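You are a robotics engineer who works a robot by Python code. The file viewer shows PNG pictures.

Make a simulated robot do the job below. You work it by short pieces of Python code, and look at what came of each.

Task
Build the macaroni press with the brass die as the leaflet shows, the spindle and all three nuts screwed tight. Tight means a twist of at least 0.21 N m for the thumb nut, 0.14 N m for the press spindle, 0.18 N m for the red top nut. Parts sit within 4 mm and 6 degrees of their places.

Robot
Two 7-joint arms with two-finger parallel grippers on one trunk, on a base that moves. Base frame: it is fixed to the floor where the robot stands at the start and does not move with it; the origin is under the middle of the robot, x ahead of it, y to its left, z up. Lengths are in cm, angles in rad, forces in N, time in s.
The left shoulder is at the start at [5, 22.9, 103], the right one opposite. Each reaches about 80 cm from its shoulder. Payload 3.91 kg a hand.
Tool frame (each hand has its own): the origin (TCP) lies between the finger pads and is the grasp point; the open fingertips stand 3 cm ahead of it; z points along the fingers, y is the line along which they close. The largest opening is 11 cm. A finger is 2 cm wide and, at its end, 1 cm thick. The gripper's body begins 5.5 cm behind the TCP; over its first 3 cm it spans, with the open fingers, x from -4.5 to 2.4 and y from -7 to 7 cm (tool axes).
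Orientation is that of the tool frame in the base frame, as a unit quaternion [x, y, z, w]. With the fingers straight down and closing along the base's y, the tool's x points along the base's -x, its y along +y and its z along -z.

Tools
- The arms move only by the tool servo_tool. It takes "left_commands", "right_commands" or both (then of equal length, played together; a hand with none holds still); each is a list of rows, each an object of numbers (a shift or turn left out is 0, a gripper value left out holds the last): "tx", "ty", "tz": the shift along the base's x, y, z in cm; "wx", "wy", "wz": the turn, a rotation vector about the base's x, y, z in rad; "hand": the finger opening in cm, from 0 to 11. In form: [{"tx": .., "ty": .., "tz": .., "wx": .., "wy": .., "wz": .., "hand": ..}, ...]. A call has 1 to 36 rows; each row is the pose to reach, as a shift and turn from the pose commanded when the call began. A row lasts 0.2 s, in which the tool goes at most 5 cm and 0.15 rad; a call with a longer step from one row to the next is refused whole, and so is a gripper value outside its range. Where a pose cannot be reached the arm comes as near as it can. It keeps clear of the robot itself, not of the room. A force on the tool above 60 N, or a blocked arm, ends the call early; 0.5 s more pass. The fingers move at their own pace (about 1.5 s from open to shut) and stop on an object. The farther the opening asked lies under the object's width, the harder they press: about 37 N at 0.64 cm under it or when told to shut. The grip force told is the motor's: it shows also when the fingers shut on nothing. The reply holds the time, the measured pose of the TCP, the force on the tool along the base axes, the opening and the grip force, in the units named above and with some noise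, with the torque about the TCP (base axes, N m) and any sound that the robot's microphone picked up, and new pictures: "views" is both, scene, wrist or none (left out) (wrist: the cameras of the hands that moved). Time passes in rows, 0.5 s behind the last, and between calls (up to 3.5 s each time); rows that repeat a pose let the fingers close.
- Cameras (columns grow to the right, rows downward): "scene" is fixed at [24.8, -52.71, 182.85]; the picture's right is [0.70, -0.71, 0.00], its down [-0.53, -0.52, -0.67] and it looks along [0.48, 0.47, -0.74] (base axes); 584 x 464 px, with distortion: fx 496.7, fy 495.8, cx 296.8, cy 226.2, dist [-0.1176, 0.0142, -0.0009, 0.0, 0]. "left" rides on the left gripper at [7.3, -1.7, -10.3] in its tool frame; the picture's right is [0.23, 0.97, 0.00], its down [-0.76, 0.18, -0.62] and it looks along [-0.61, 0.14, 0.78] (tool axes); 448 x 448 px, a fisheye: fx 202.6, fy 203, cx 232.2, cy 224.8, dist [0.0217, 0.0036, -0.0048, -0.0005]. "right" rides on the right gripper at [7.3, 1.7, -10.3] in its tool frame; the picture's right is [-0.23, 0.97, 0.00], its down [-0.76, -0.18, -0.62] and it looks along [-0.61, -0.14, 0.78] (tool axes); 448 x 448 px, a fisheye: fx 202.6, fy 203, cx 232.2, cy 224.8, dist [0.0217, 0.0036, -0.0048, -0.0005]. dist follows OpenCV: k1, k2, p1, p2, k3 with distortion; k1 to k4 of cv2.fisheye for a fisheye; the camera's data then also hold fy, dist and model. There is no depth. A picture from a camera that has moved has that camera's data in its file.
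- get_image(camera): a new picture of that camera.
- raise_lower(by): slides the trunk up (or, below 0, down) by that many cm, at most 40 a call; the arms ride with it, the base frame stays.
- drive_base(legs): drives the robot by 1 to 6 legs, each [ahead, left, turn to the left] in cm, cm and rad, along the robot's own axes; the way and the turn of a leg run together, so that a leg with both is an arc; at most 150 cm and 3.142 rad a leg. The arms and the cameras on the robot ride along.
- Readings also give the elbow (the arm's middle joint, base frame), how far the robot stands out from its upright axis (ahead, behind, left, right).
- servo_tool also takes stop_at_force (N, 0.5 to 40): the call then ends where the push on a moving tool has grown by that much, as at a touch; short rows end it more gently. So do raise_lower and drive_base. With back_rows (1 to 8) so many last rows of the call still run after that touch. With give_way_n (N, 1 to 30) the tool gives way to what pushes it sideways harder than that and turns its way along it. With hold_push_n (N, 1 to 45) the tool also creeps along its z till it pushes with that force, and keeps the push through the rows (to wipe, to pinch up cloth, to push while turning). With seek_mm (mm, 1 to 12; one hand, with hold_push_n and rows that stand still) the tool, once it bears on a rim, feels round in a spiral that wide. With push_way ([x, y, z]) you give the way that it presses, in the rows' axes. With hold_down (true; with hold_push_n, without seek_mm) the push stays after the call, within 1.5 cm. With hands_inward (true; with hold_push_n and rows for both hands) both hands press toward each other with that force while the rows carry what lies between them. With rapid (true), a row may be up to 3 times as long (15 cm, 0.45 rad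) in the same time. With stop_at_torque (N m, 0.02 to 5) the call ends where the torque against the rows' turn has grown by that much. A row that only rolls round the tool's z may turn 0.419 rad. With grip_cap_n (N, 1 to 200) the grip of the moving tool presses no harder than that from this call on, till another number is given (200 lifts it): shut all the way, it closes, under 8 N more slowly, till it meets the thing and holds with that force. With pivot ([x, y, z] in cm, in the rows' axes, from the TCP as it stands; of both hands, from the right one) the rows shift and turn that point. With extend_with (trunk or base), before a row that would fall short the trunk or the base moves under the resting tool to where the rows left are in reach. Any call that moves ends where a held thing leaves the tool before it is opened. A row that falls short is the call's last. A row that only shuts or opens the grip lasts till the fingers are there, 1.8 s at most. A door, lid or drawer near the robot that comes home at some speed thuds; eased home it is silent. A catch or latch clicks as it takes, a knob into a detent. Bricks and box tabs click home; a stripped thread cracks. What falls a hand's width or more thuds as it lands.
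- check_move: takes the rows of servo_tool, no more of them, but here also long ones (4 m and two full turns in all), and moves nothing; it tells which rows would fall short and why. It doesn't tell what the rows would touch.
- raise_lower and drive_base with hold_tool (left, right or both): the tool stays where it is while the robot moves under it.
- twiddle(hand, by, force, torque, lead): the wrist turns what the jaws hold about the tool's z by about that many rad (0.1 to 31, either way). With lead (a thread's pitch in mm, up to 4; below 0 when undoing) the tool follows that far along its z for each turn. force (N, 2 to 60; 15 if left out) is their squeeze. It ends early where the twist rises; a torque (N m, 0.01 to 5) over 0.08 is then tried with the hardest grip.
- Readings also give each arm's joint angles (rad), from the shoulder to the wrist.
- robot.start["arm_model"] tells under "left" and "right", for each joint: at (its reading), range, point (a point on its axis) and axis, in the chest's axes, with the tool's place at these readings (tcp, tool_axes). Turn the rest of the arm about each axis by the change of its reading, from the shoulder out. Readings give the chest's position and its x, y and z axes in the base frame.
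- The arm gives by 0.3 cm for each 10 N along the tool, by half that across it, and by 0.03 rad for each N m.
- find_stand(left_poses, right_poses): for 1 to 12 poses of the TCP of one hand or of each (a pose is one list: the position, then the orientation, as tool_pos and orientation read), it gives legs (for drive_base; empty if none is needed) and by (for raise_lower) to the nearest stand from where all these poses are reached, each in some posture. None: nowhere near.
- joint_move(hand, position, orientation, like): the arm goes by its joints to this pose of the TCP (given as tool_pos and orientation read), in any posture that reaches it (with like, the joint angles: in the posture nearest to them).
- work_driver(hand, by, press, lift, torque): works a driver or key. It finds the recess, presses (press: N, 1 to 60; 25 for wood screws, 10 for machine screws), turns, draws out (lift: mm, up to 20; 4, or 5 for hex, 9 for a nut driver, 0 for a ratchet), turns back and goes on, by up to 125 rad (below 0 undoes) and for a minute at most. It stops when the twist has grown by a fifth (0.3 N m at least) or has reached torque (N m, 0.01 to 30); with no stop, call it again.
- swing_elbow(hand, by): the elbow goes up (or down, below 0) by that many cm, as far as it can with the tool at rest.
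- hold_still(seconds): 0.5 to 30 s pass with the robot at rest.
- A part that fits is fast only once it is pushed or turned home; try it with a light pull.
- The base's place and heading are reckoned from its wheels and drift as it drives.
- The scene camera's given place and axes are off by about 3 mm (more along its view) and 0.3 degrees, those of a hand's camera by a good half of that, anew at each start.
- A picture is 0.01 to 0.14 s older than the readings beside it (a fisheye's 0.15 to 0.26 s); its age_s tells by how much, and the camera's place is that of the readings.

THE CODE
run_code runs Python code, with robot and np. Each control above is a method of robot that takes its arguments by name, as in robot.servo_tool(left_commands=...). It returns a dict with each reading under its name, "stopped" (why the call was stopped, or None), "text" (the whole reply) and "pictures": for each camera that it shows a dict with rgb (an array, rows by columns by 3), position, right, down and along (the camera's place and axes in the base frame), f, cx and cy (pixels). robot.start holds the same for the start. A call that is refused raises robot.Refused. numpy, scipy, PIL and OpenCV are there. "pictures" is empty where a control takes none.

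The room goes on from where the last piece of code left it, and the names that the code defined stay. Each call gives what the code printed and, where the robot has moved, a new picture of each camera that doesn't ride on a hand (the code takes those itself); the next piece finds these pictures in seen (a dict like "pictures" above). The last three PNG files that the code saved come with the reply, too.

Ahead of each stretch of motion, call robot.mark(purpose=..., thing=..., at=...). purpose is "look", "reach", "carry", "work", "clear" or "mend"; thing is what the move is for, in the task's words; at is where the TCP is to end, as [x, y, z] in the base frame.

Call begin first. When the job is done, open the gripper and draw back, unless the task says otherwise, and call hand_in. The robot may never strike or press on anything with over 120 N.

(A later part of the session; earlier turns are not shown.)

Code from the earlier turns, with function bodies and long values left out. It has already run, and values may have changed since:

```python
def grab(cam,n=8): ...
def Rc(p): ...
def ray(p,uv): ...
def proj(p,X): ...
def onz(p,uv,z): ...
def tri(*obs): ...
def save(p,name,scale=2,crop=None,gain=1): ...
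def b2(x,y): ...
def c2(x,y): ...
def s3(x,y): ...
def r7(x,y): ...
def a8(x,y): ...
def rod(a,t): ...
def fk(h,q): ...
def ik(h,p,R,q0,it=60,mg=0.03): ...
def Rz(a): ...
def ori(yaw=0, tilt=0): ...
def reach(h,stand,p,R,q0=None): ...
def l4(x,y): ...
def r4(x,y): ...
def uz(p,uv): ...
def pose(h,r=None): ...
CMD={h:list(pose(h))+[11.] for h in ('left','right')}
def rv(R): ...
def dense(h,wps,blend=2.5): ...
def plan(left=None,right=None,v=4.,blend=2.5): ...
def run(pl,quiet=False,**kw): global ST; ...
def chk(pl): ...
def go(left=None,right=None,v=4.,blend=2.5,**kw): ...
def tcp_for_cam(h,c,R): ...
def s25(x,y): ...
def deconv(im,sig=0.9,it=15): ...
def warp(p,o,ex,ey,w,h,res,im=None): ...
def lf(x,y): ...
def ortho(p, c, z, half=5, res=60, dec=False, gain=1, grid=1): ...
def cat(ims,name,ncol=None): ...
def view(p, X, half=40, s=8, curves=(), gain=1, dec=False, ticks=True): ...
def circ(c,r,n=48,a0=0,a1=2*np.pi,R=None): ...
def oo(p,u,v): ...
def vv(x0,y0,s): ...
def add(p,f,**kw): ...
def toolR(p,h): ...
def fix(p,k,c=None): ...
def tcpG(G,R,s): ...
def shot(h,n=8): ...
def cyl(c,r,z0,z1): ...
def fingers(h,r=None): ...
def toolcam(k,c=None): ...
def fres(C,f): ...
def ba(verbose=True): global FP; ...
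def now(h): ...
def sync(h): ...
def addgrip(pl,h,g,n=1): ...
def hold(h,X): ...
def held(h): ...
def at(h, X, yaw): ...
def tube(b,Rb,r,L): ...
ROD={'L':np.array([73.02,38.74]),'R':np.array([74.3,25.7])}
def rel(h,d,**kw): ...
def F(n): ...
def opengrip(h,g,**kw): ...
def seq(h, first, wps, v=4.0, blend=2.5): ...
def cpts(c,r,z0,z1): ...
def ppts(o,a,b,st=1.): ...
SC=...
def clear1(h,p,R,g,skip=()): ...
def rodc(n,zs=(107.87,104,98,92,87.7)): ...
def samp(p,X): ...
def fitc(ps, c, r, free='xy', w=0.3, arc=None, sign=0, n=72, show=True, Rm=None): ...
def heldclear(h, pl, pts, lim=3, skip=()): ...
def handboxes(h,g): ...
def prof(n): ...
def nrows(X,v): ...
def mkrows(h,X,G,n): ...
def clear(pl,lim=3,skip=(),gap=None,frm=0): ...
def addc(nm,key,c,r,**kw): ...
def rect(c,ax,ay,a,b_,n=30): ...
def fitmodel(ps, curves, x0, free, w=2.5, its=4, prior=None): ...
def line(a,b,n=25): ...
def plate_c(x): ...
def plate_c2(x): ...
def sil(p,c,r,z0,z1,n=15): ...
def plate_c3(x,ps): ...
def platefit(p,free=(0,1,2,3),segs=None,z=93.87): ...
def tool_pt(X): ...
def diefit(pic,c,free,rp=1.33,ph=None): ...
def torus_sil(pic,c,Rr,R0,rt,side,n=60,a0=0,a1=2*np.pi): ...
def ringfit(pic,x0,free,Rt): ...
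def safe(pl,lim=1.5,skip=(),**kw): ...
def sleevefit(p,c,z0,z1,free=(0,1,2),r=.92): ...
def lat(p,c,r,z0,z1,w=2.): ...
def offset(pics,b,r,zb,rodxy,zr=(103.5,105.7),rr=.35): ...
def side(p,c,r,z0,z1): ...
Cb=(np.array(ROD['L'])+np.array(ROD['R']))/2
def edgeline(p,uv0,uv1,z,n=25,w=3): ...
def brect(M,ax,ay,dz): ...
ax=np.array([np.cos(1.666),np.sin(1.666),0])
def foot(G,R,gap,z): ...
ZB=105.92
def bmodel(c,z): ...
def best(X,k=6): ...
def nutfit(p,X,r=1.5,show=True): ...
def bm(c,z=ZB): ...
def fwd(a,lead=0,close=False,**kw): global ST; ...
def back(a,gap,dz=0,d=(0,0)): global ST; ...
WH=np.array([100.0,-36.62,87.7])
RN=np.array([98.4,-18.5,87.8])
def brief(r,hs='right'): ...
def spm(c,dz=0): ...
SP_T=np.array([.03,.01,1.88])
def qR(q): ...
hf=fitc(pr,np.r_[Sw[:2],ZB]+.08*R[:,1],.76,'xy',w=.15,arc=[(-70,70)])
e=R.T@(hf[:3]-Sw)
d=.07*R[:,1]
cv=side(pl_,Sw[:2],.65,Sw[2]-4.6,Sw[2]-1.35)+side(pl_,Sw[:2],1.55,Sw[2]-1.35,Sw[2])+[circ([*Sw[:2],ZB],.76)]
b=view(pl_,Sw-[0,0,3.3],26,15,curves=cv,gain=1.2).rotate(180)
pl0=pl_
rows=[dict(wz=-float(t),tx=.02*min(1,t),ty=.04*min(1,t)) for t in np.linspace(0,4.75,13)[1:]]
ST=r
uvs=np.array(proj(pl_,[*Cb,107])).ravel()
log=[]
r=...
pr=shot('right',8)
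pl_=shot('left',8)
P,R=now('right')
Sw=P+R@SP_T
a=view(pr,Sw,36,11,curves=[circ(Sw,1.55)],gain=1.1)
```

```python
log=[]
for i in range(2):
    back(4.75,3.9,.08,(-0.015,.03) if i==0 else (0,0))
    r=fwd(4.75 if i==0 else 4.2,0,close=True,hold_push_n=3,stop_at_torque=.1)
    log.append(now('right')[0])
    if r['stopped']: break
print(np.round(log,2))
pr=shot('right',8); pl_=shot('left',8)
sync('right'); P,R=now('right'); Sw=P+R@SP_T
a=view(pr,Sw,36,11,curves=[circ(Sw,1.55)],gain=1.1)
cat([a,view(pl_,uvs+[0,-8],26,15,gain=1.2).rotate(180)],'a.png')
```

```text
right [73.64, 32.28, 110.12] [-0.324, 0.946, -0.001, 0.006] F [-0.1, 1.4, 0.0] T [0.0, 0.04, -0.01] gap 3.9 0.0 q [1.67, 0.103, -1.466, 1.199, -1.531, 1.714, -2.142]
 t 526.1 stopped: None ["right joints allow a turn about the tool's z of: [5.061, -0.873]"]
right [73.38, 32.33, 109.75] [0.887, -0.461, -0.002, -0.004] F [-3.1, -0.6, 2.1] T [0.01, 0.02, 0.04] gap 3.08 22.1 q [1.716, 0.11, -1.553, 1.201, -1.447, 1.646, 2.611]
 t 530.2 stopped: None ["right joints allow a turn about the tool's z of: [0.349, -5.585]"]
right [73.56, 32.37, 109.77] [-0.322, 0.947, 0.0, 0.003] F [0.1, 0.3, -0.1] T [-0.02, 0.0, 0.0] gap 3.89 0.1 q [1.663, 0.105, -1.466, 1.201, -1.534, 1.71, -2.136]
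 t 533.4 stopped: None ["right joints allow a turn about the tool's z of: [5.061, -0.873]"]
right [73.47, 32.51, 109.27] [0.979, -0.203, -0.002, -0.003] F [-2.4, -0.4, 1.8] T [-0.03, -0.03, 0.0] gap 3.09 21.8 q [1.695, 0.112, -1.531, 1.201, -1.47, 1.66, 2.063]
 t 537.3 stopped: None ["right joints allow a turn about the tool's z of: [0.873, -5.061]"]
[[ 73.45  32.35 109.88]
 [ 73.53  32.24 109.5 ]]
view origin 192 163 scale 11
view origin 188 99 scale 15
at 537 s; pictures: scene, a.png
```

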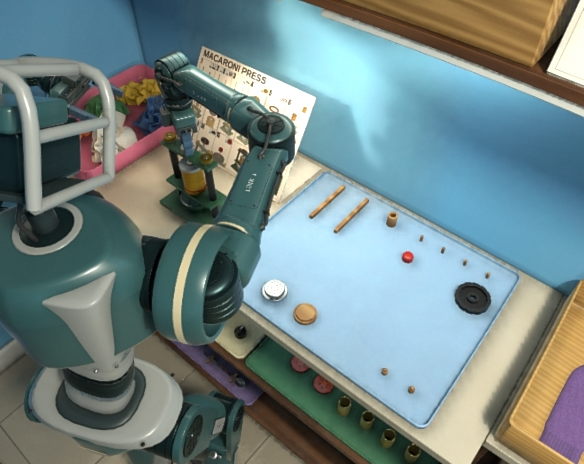

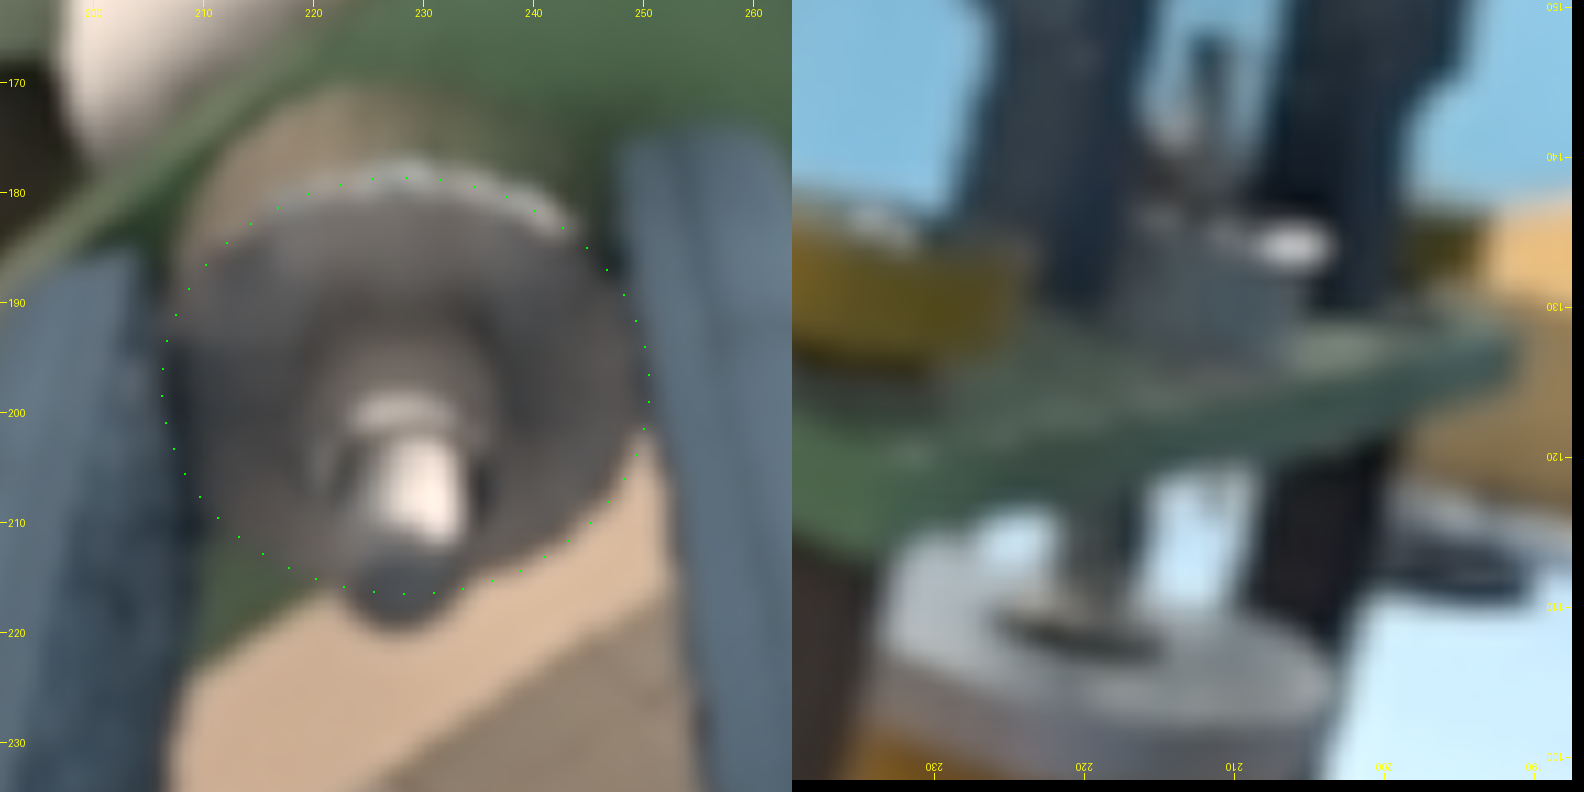

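```python
back(3.6,3.9,.1,(-.02,0))
r=robot.twiddle(hand='right',by=10,force=15,torque=.21,lead=4); ST=r
brief(r)
pr=shot('right',8); pl_=shot('left',8)
sync('right'); P,R=now('right'); CMD['right'][2]=r['right_finger_gap']; print(P)
a=view(pr,np.r_[Cb,107],36,11,curves=[circ([*Cb,ZB+1.35],1.55)],gain=1.1)
cat([a,view(pl_,uvs+[0,-8],26,15,gain=1.2).rotate(180)],'a.png')
```

```text
right [73.37, 32.31, 109.35] [-0.026, 1.0, -0.003, 0.005] F [0.6, -0.5, -1.2] T [0.03, -0.04, 0.01] gap 3.88 0.1 q [1.662, 0.099, -1.477, 1.196, -1.534, 1.709, -1.534]
 t 539.8 stopped: None ["right joints allow a turn about the tool's z of: [4.538, -1.396]"]
right [73.54, 32.09, 109.2] [0.479, 0.878, -0.002, 0.002] F [0.0, 0.5, 0.4] T [-0.05, 0.0, -0.02] gap 4.84 0.1 q [1.665, 0.103, -1.485, 1.196, -1.52, 1.7, -0.485]
 t 554.2 stopped: the twist at the wrist rose to the torque asked for ['right_mean force: [-0.17, -0.04, 0.01]', 'fingers rolled: 1.99', 'strokes: 3']
[ 73.6   32.1  109.28]
view origin 193 159 scale 11
view origin 188 99 scale 15
at 554 s; pictures: scene, a.png
```

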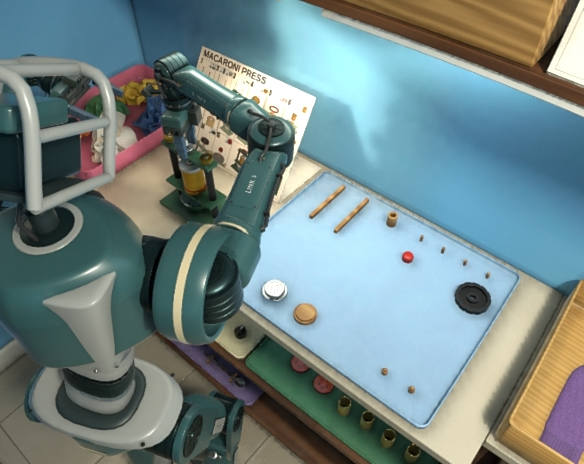

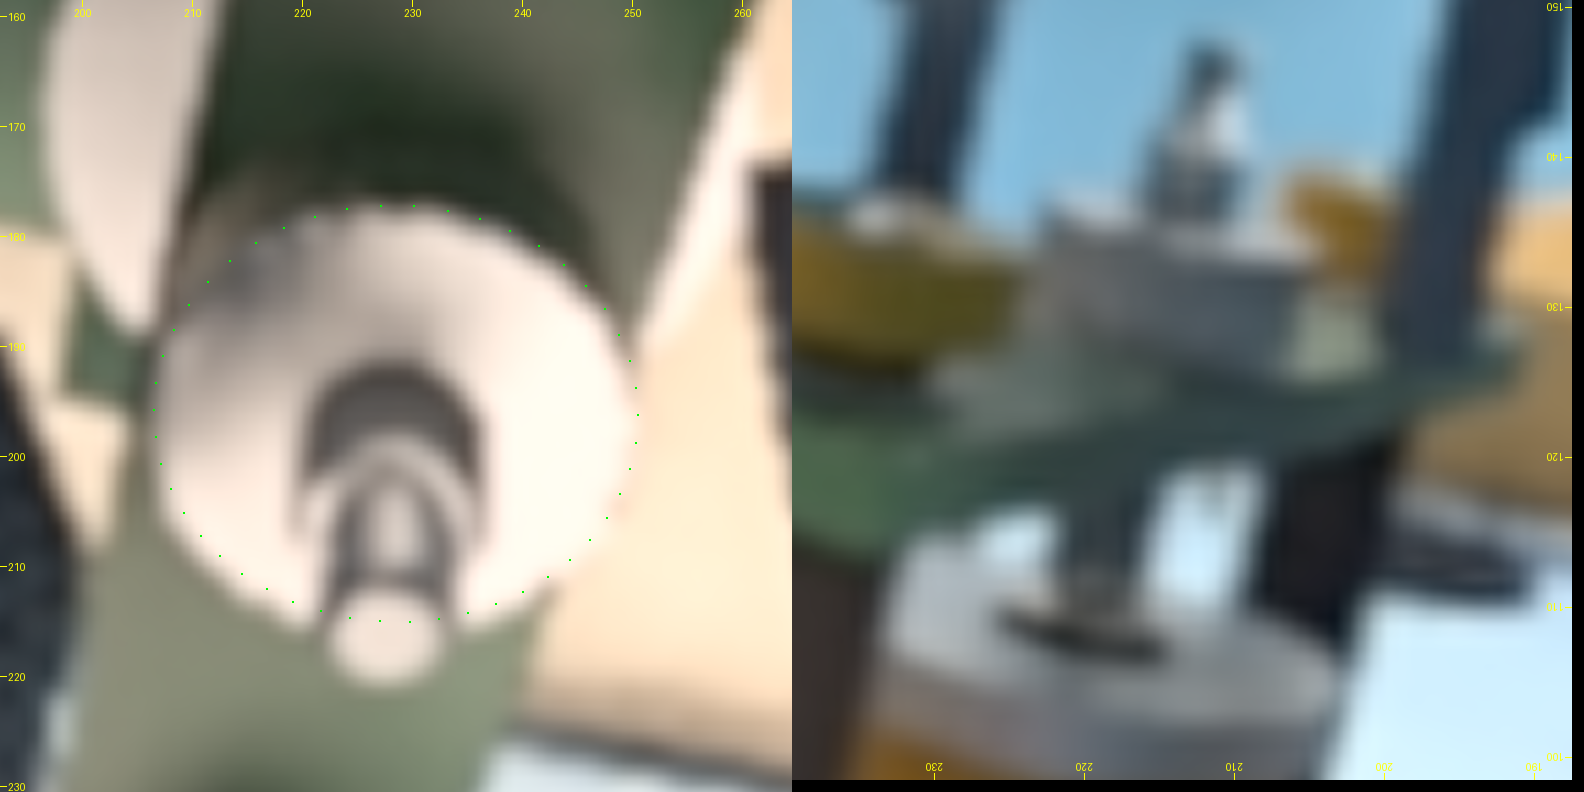

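```python
SC['spin']=np.vstack([cpts(Cb,1.55,105.95,107.35),cpts(Cb,.58,107.35,108.3),cpts(Cb,.33,108.3,109.5)])
cat([view(F('R51'),WH,75,5,gain=1.8),view(F('R9'),WH,62,6,gain=1.8),view(F('R40'),WH,62,6,gain=1.8),view(F('R9'),RN,62,6,gain=1.2)],'a.png',2)
ortho(F('R40'),[100,-30],87.2,half=14,res=34,gain=1.3,grid=2).save('b.png')
```

```text
view origin 55 -27 scale 5
view origin -25 122 scale 6
view origin 266 126 scale 6
view origin 222 -25 scale 6
at 554 s; pictures: a.png, b.png
```

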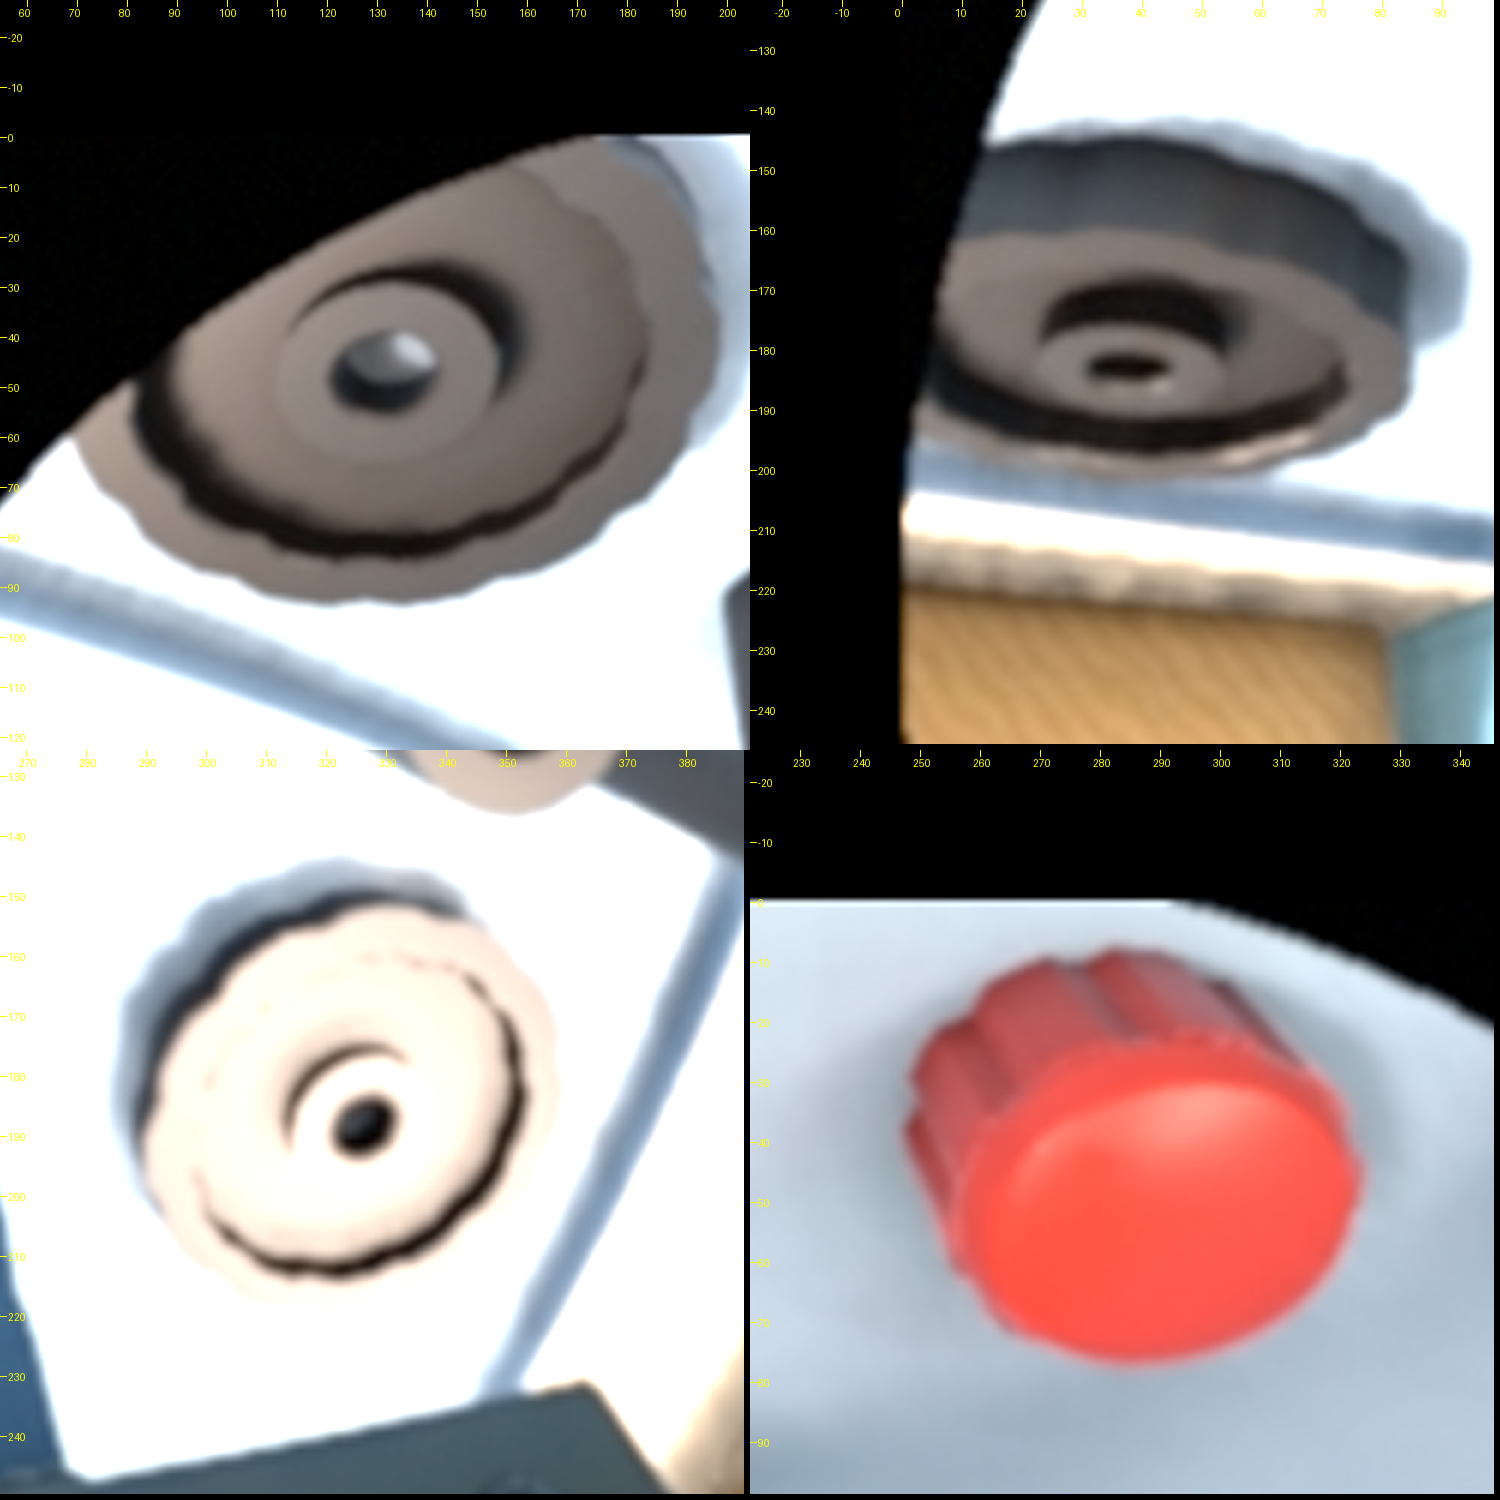

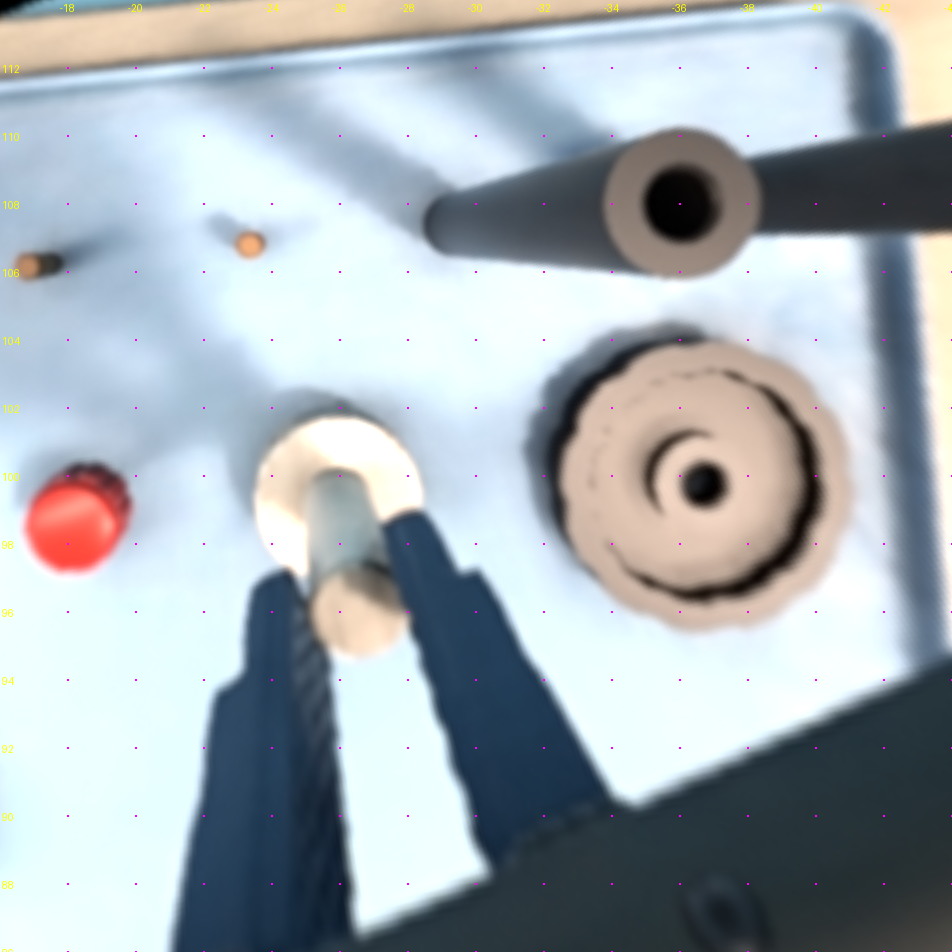

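```python
P,R,_=CMD['right']
Rh=ori(-1.48,0)
SC['peg4']=cpts([107.9,-35.3],.4,86.7,89.5)
wps=[(P+[0,0,4.2],None,None),(np.array([78,22,113.5]),None,None),(np.array([92,-20,103.]),Rh,9.8),(np.array([99.9,-36.5,93.5]),Rh,9.8)]
pl=plan(right=wps,v=4.6,blend=2)
safe(pl,lim=.3,skip=('bridge',))
print(robot.check_move(right_commands=pl['right_commands'][-1:]+[dict(pl['right_commands'][-1],tz=pl['right_commands'][-1]['tz']-3.7)])['text'])
```

```text
right clearances {'spin': (0.8, 'tip+', 1), 'peg4': (2.0, 'tip+', 20), 'wheel': (2.4, 'tip+', 20), 'rodR': (2.6, 'tip-', 4), 'nutR': (2.8, 'tip-', 3)}
20 rows: every row is in reach
every row is in reach
at 554 s; pictures: scene
```

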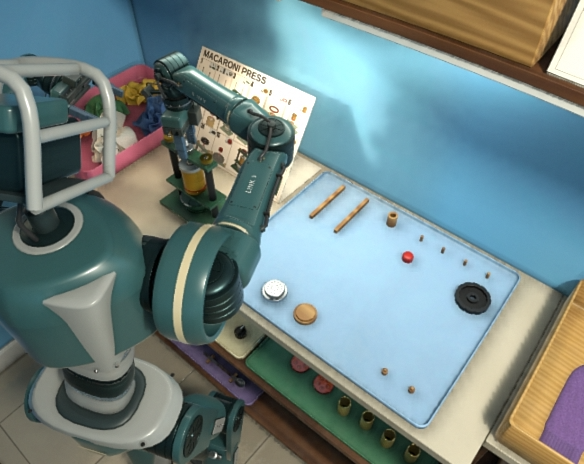

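```python
robot.mark(purpose='reach',thing='handwheel',at=[99.9,-36.5,89.9])
r=run(pl)
ph=shot('right',8); sync('right'); P,R=now('right')
view(ph,[99.9,-36.5,87.6],90,6,gain=1.2,curves=[circ([99.9,-36.5,87.7],.63),circ([99.9,-36.5,88.0],4.2)]+foot(np.array([99.9,-36.5,0]),R,9.6,87.0)).save('a.png')
```

```text
right [99.72, -36.26, 93.27] [0.673, 0.74, 0.0, 0.001] F [-0.1, -0.3, 0.5] T [0.02, 0.0, 0.0] gap 9.81 0.1 q [1.267, 1.326, -1.534, 0.747, -1.429, 1.342, -1.707]
 t 558.7 stopped: None ["right joints allow a turn about the tool's z of: [4.712, -1.222]"]
view origin 140 86 scale 6
at 559 s; pictures: scene, a.png
```

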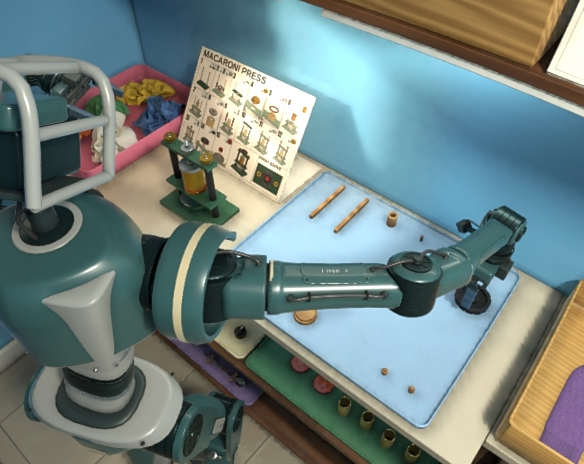

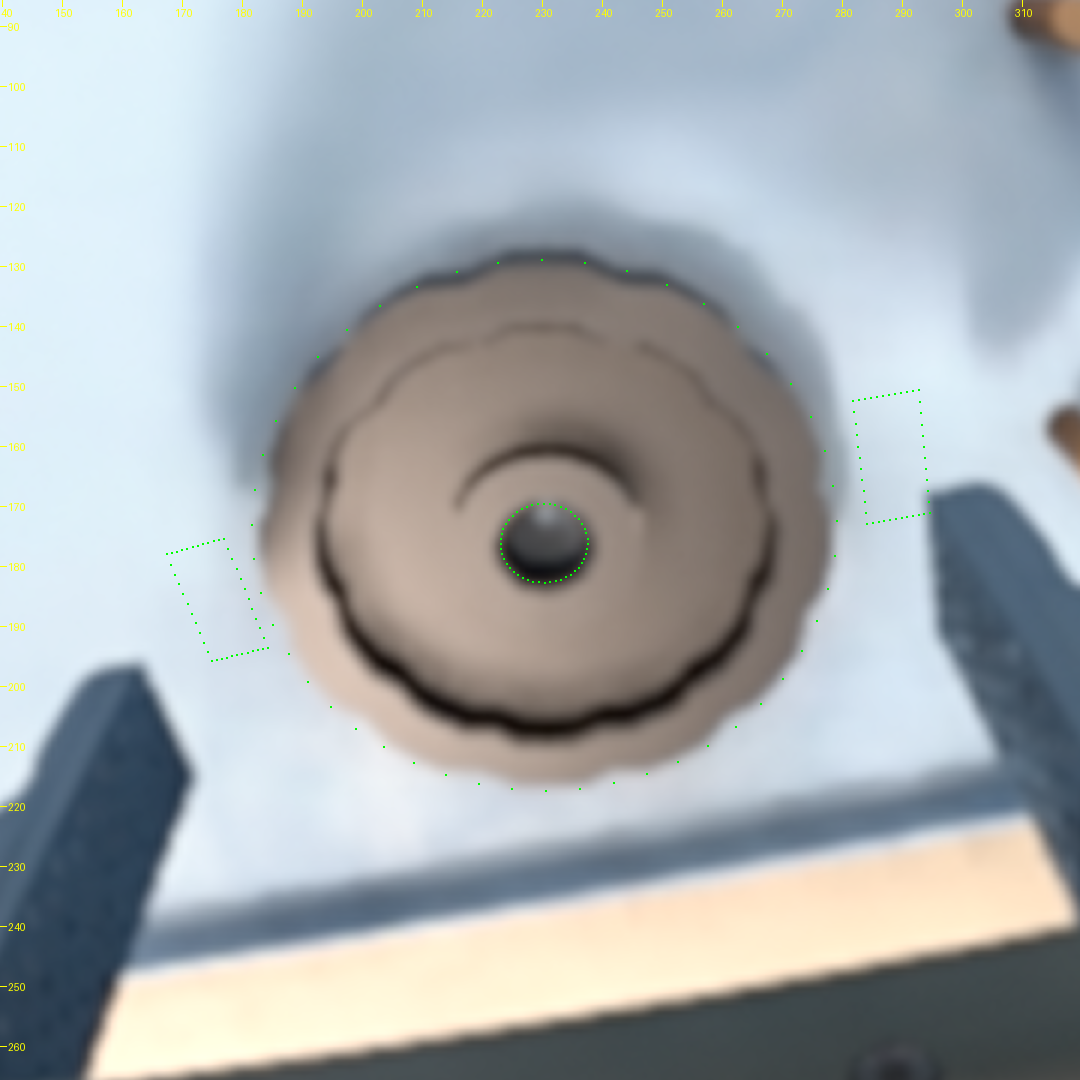

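```python
hf=fitc(ph,[99.9,-36.5,87.7],.66,'xyr',w=.15)
G=np.r_[hf[:2],89.85]
r=run(plan(right=[(G+[0,0,1.5],Rh,9.4),(G,Rh,9.4)],v=1.5,blend=0),stop_at_force=5)
r=run({'right_commands':[dict(hand=0)]},grip_cap_n=25)
ph2=shot('right',8); sync('right'); P,R=now('right')
hf2=fitc(ph2,hf[:3],.66,'xyr',w=.25); print(P,R.T@(hf2[:3]-P))
view(ph2,hf2[:3],70,7,gain=1.2,curves=[circ(hf2[:3],hf2[3]),circ(hf2[:3]-[0,0,1],hf2[3])]).save('a.png')
```

```text
circle [99.916, -36.52, 87.7, 0.694] n 70 mad 0.012
right [99.91, -36.39, 89.73] [0.673, 0.739, -0.001, 0.001] F [0.7, -0.5, 0.5] T [-0.02, 0.0, 0.03] gap 9.43 0.1 q [1.173, 1.262, -1.534, 0.644, -1.363, 1.271, -1.759]
 t 560.5 stopped: None ["right joints allow a turn about the tool's z of: [4.712, -1.222]"]
right [99.91, -36.38, 89.74] [0.673, 0.739, -0.001, 0.001] F [-0.9, 0.3, -1.0] T [-0.02, -0.06, -0.04] gap 8.18 20.8 q [1.173, 1.262, -1.534, 0.646, -1.363, 1.269, -1.758]
 t 561.5 stopped: None ['right_mean force: [-0.07, -0.15, -0.08]', "right joints allow a turn about the tool's z of: [4.712, -1.222]"]
circle [99.913, -36.568, 87.7, 0.686] n 72 mad 0.01
[ 99.92 -36.63  89.84] [0.07 0.01 2.14]
view origin 158 126 scale 7
at 562 s; pictures: scene, a.png
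```

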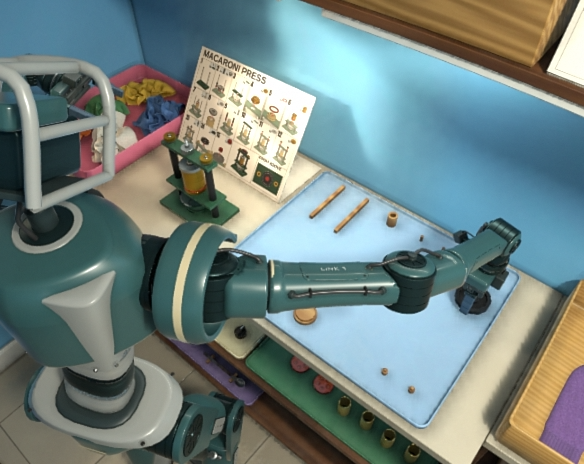

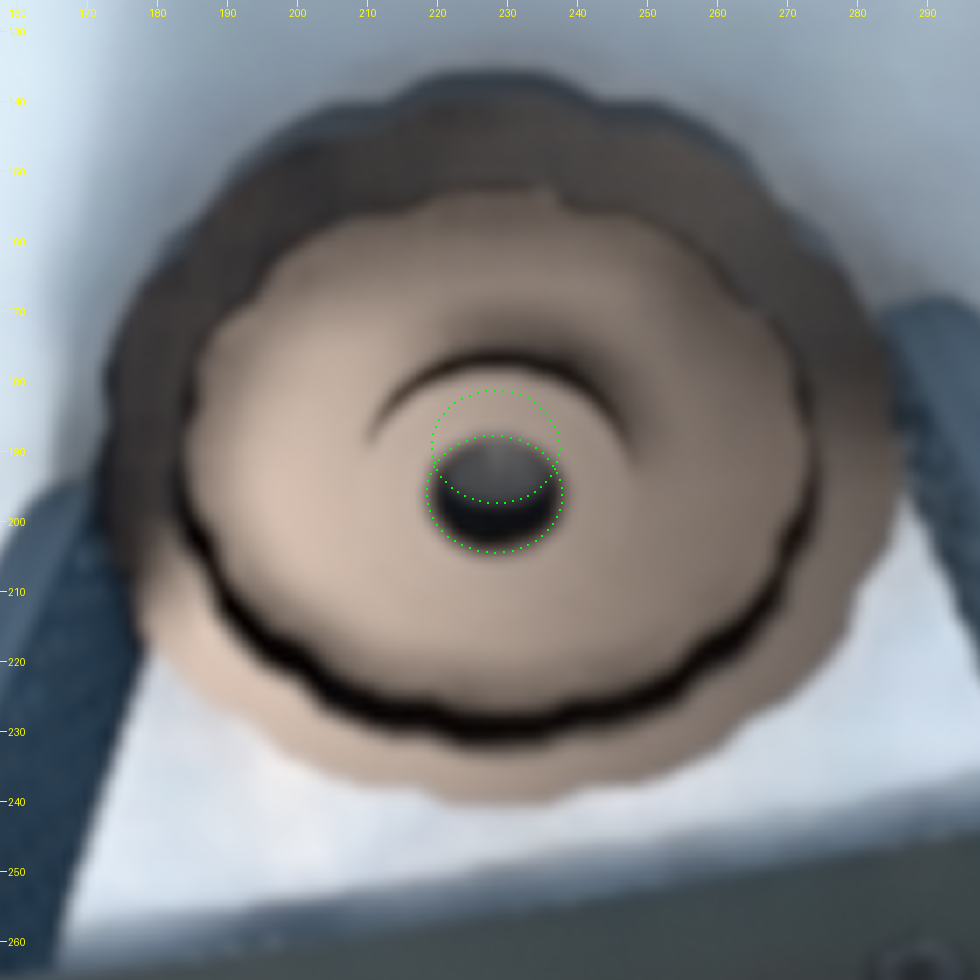

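```python
SC.pop('wheel')
HT=np.array([.07,.01,2.14])
Rp=ori(-1.475,0)
Tg=np.r_[Cb+[0,0],110.0+1.0]-Rp@HT; print(Tg)
pl=plan(right=[(P+[-.5,.3,4],None,None),(np.array([88,-14,103.]),Rp,None),(np.array([76.5,19,114.]),Rp,None),(Tg+[.3,-1.5,.7],Rp,None),(Tg,Rp,None)],v=4.6,blend=2)
safe(pl,lim=1,gap=8.2,skip=('table',))
tips=np.array([CMD['right'][0]+[q.get('tx',0),q.get('ty',0),q.get('tz',0)-3.14] for q in pl['right_commands']])
tt=np.vstack([np.linspace(tips[i],tips[i+1],6) for i in range(len(tips)-1)])
for k in ('nutR','spin','bridge','red'):
    D=tt[:,None]-SC[k][None]; dd=np.hypot(np.maximum(np.hypot(D[...,0],D[...,1])-4.2,0),np.maximum(D[...,2],0)); print(k,dd.min().round(2))
```

```text
[ 73.58  32.09 113.14]
right clearances {'peg4': (1.8, 'fin+', 1)}
20 rows: every row is in reach
nutR 2.54
spin 0.5
bridge 4.1
red 7.04
at 562 s; pictures: scene
```

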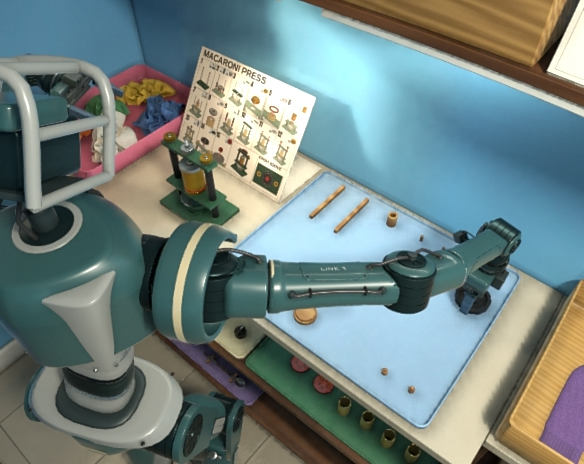

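```python
robot.mark(purpose='carry',thing='handwheel',at=[float(Cb[0]),float(Cb[1]),110.5])
r=run(pl)
pr=shot('right',8); pl_=shot('left',8)
sync('right'); P,R=now('right'); Hw=P+R@HT; print(P,Hw)
q1=fitc(pr,[*ROD['L'],107.6],1.49,'xy',w=.3); print('nutL',q1, 'implied centre',q1[:2]-6.58*ax[:2],R.T@(np.r_[q1[:2]-6.58*ax[:2],Hw[2]]-Hw))
a=view(pr,Hw,22,18,curves=[circ(Hw,.686),circ([*Hw[:2],109.5],.33),circ([*Hw[:2],108.3],.58)],gain=1.3)
cv=side(pl_,Hw[:2],.33,108.3,109.5)+side(pl_,Hw[:2],.58,107.35,108.3)+[circ(Hw-[0,0,1],4.1)]
b=view(pl_,Hw-[0,0,2],33,12,curves=cv,gain=1.2).rotate(180)
cat([a,b],'a.png')
```

```text
right [73.73, 32.3, 113.04] [0.674, 0.739, 0.001, -0.001] F [0.2, -0.4, -1.5] T [-0.01, 0.0, -0.01] gap 8.18 21.1 q [1.726, 0.091, -1.449, 1.155, -1.484, 1.756, -0.023]
 t 565.9 stopped: None ["right joints allow a turn about the tool's z of: [2.967, -2.967]"]
[ 73.65  32.09 113.16] [ 73.65  32.16 111.02]
circle [72.916, 38.759, 107.6, 1.49] n 70 mad 0.016
nutL [ 72.92  38.76 107.6    1.49] implied centre [73.54 32.21] [ 0.06 -0.1   0.  ]
view origin 206 174 scale 18
view origin 179 111 scale 12
at 566 s; pictures: scene, a.png
```

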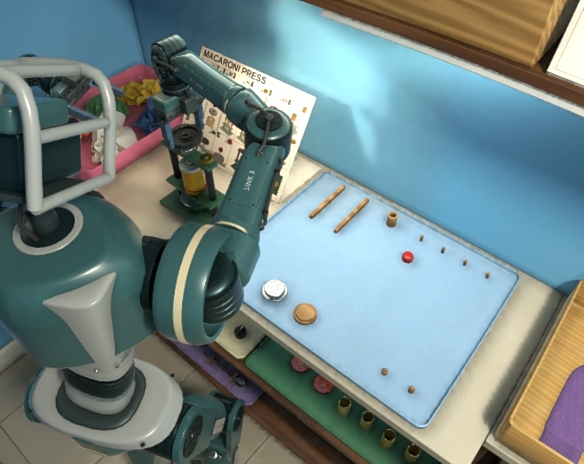

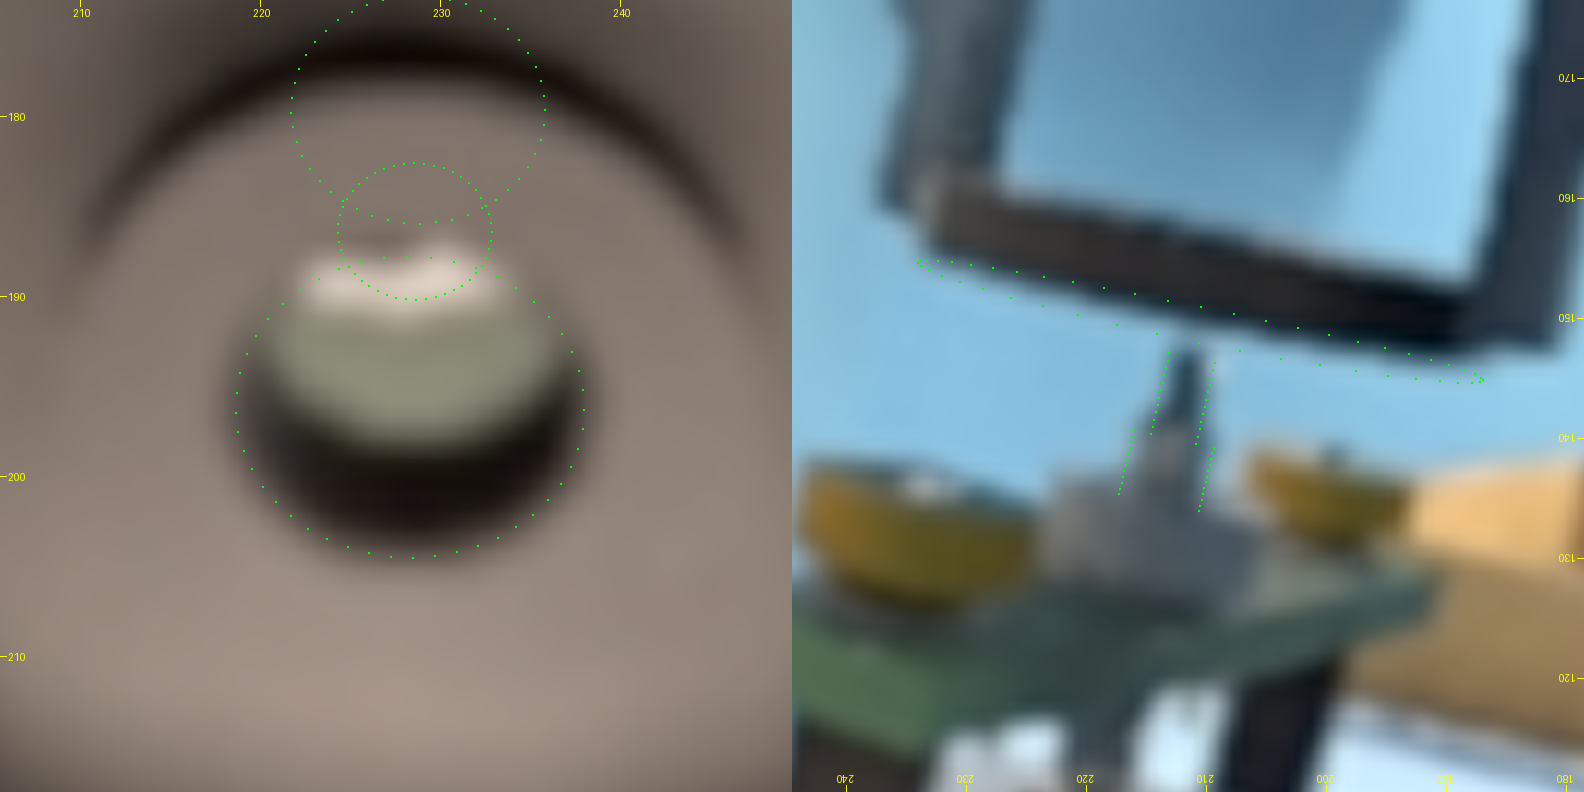

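```python
d=-.07*R[:,1]-.02*R[:,0]; d[2]=0
r=run(plan(right=[rel('right',d+[0,0,-.7]),rel('right',d+[0,0,-3.2])],v=.35,blend=0),stop_at_force=4)
pr=shot('right',8); pl_=shot('left',8)
sync('right'); P,R=now('right'); Hw=P+R@HT; print(P,Hw,'bottom',Hw[2]-1)
a=view(pr,Hw,22,18,curves=[circ(Hw,.686),circ([*Hw[:2],109.5],.33),circ([*Hw[:2],108.3],.58)],gain=1.3)
b=view(pl_,np.r_[Cb,107.5],33,12,gain=1.2).rotate(180)
cat([a,b],'a.png')
```

```text
right [73.46, 32.23, 110.62] [0.674, 0.739, 0.002, -0.001] F [0.5, -0.6, 1.8] T [-0.02, 0.02, 0.01] gap 8.18 21.3 q [1.686, 0.105, -1.47, 1.194, -1.506, 1.716, -0.007]
 t 568.6 stopped: stopped in row 11 (right hand): the force on the tool changed by as much as was asked; the commanded pose now lies on the row's line, as far along as the tool got ["right joints allow a turn about the tool's z of: [2.967, -2.967]"]
[ 73.48  32.04 110.67] [ 73.48  32.11 108.53] bottom 107.52812900712924
view origin 206 174 scale 18
view origin 181 102 scale 12
at 569 s; pictures: scene, a.png
```

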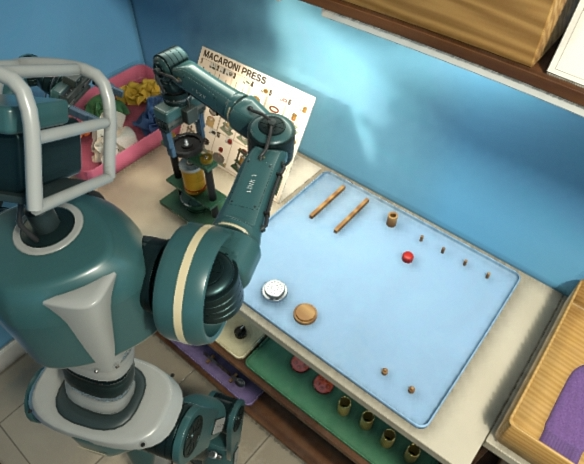

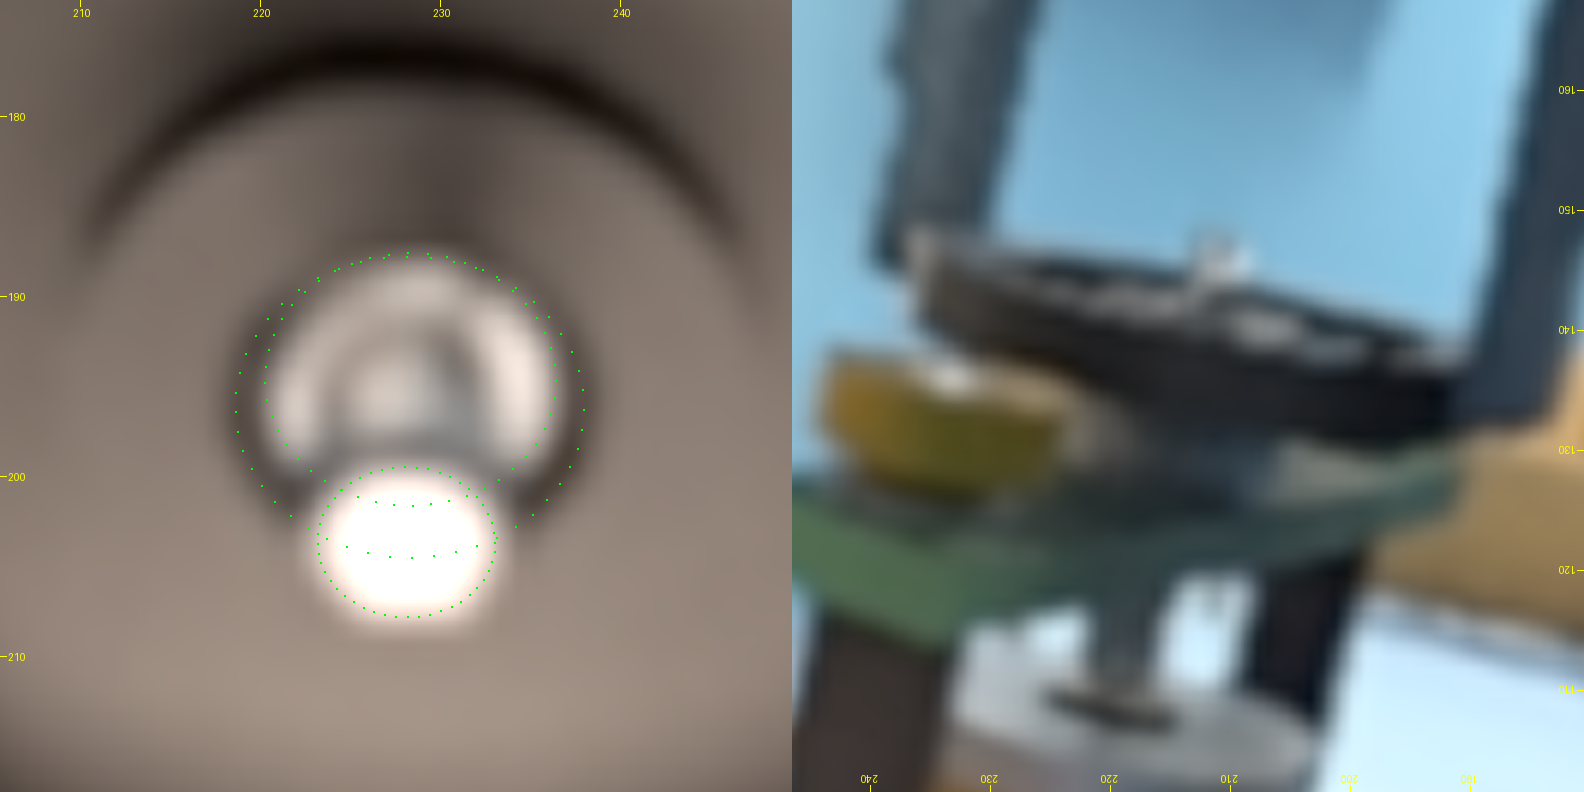

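```python
SC['wheelp']=np.vstack([cpts(Cb,4.15,107.45,108.8),cpts(Cb,2.5,107.45,108.4)])
P,R,_=CMD['right']
Rr=ori(-.6,0)
wps=[(P+[0,0,3.4],None,None),(np.array([78,20,114.]),None,None),(np.array([92,-9,103.]),ori(-.8,0),4.4),(np.array([98.4,-18.5,94.3]),Rr,4.2)]
pl=seq('right',9.3,wps,v=4.6,blend=2)
safe(pl,lim=.0,skip=('bridge',))
robot.mark(purpose='reach',thing='red top nut',at=[98.4,-18.5,90.3])
r=run(pl)
pn=shot('right',8); sync('right'); P,R=now('right')
pl_=shot('left',8)
a=view(pn,[98.4,-18.5,88.2],33,12); b=view(pl_,np.r_[Cb,107.5],33,12,gain=1.2).rotate(180)
cat([a,b],'a.png')
```

```text
right clearances {'wheelp': (0.4, 'tip+', 2), 'red': (2.8, 'tip+', 18)}
18 rows: every row is in reach
right [98.36, -18.29, 94.21] [0.296, 0.955, 0.002, 0.001] F [0.2, -0.2, -0.4] T [0.02, 0.02, -0.02] gap 4.19 0.1 q [1.358, 1.264, -1.555, 1.236, -1.569, 1.37, -2.014]
 t 573.2 stopped: None ["right joints allow a turn about the tool's z of: [4.887, -0.873]"]
view origin 195 140 scale 12
view origin 180 102 scale 12
at 573 s; pictures: scene, a.png
```

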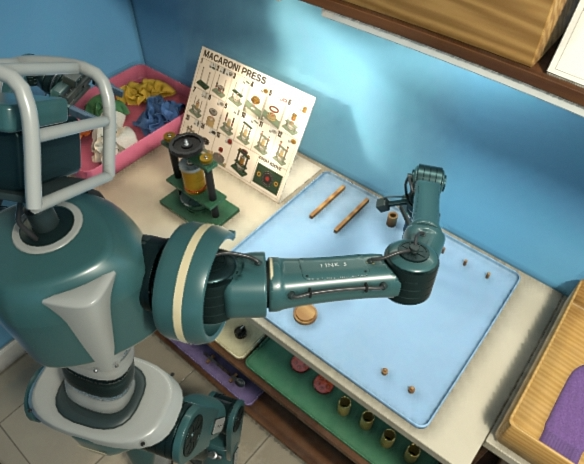

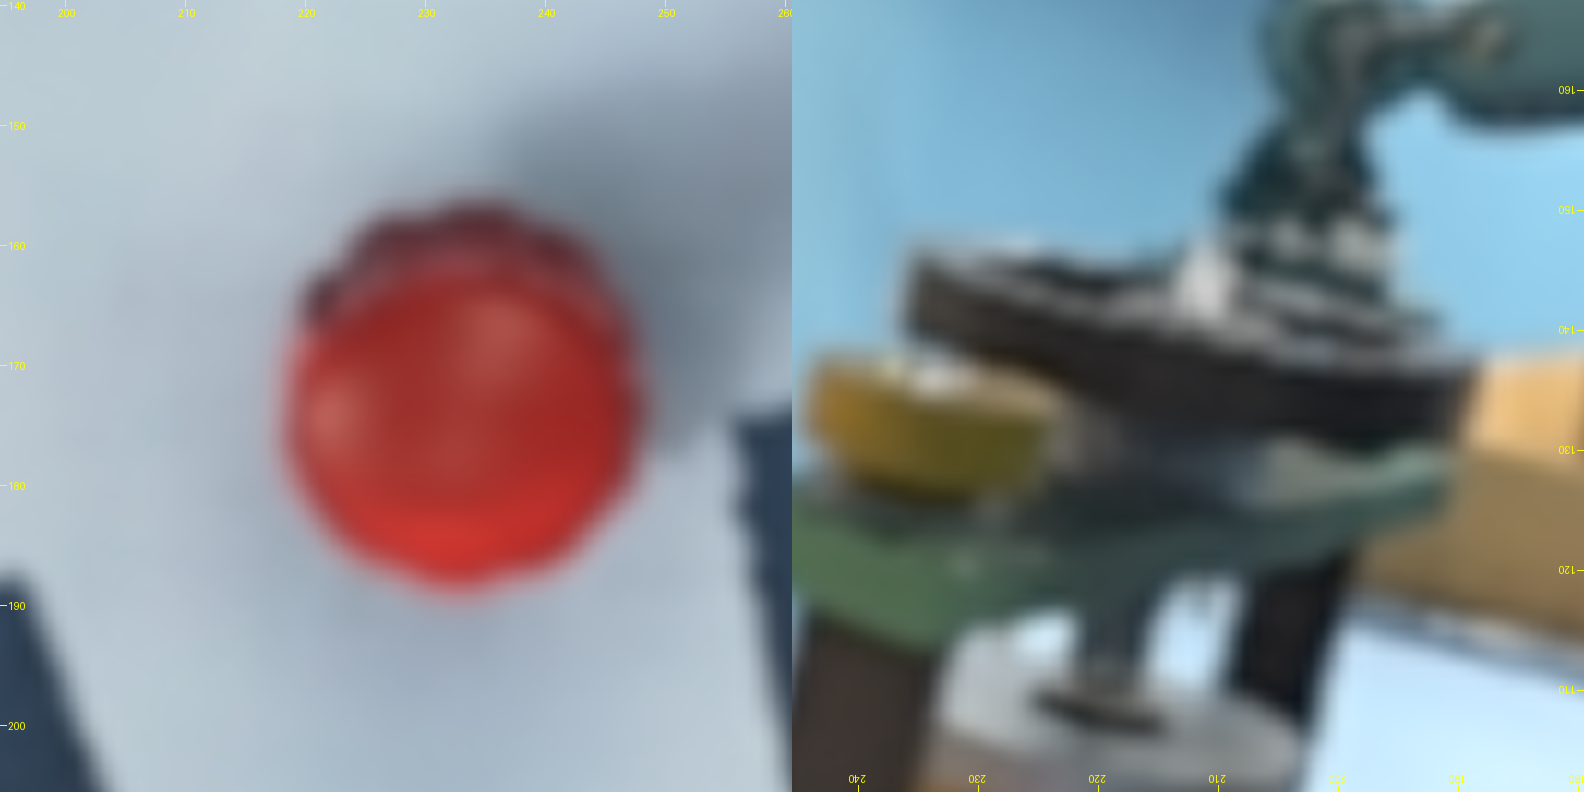

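```python
X0=onz(pn,(233,174),88.2); print(X0)
nb=fitc(pn,[X0[0],X0[1],86.7],1.3,'xyr',w=.2,arc=[(-75,75)])
for z in (88.0,88.2,88.4):
    nt=fitc(pn,onz(pn,(233,174.5),z),1.3,'xyr',w=.2,arc=[(80,280)])
c=nt[:2]
def rnm(c): return [circ([*c,86.7],1.33),circ([*c,88.2],1.33),circ([*c,88.5],1.15)]
nt=fitc(pn,onz(pn,(233,174.5),88.2),1.3,'xyr',w=.2,arc=[(80,280)]); c=nt[:2]
cat([view(pn,[*c,88],25,14,curves=rnm(c)),view(F('R9'),[*c,87.6],50,7,curves=rnm(np.array([98.45,-18.35]))),view(F('R5'),[*c,87.6],50,7,curves=rnm(np.array([98.45,-18.35])))],'a.png')
```

```text
[ 98.79 -18.25  88.2 ]
circle [98.974, -18.399, 86.7, 1.349] n 30 mad 0.018
circle [98.949, -18.391, 88.0, 1.309] n 40 mad 0.016
circle [98.886, -18.324, 88.2, 1.294] n 40 mad 0.016
circle [98.823, -18.259, 88.4, 1.278] n 40 mad 0.015
circle [98.886, -18.324, 88.2, 1.294] n 40 mad 0.016
view origin 208 149 scale 14
view origin 238 -7 scale 7
view origin 102 49 scale 7
at 573 s; pictures: none, as the robot has not moved
```

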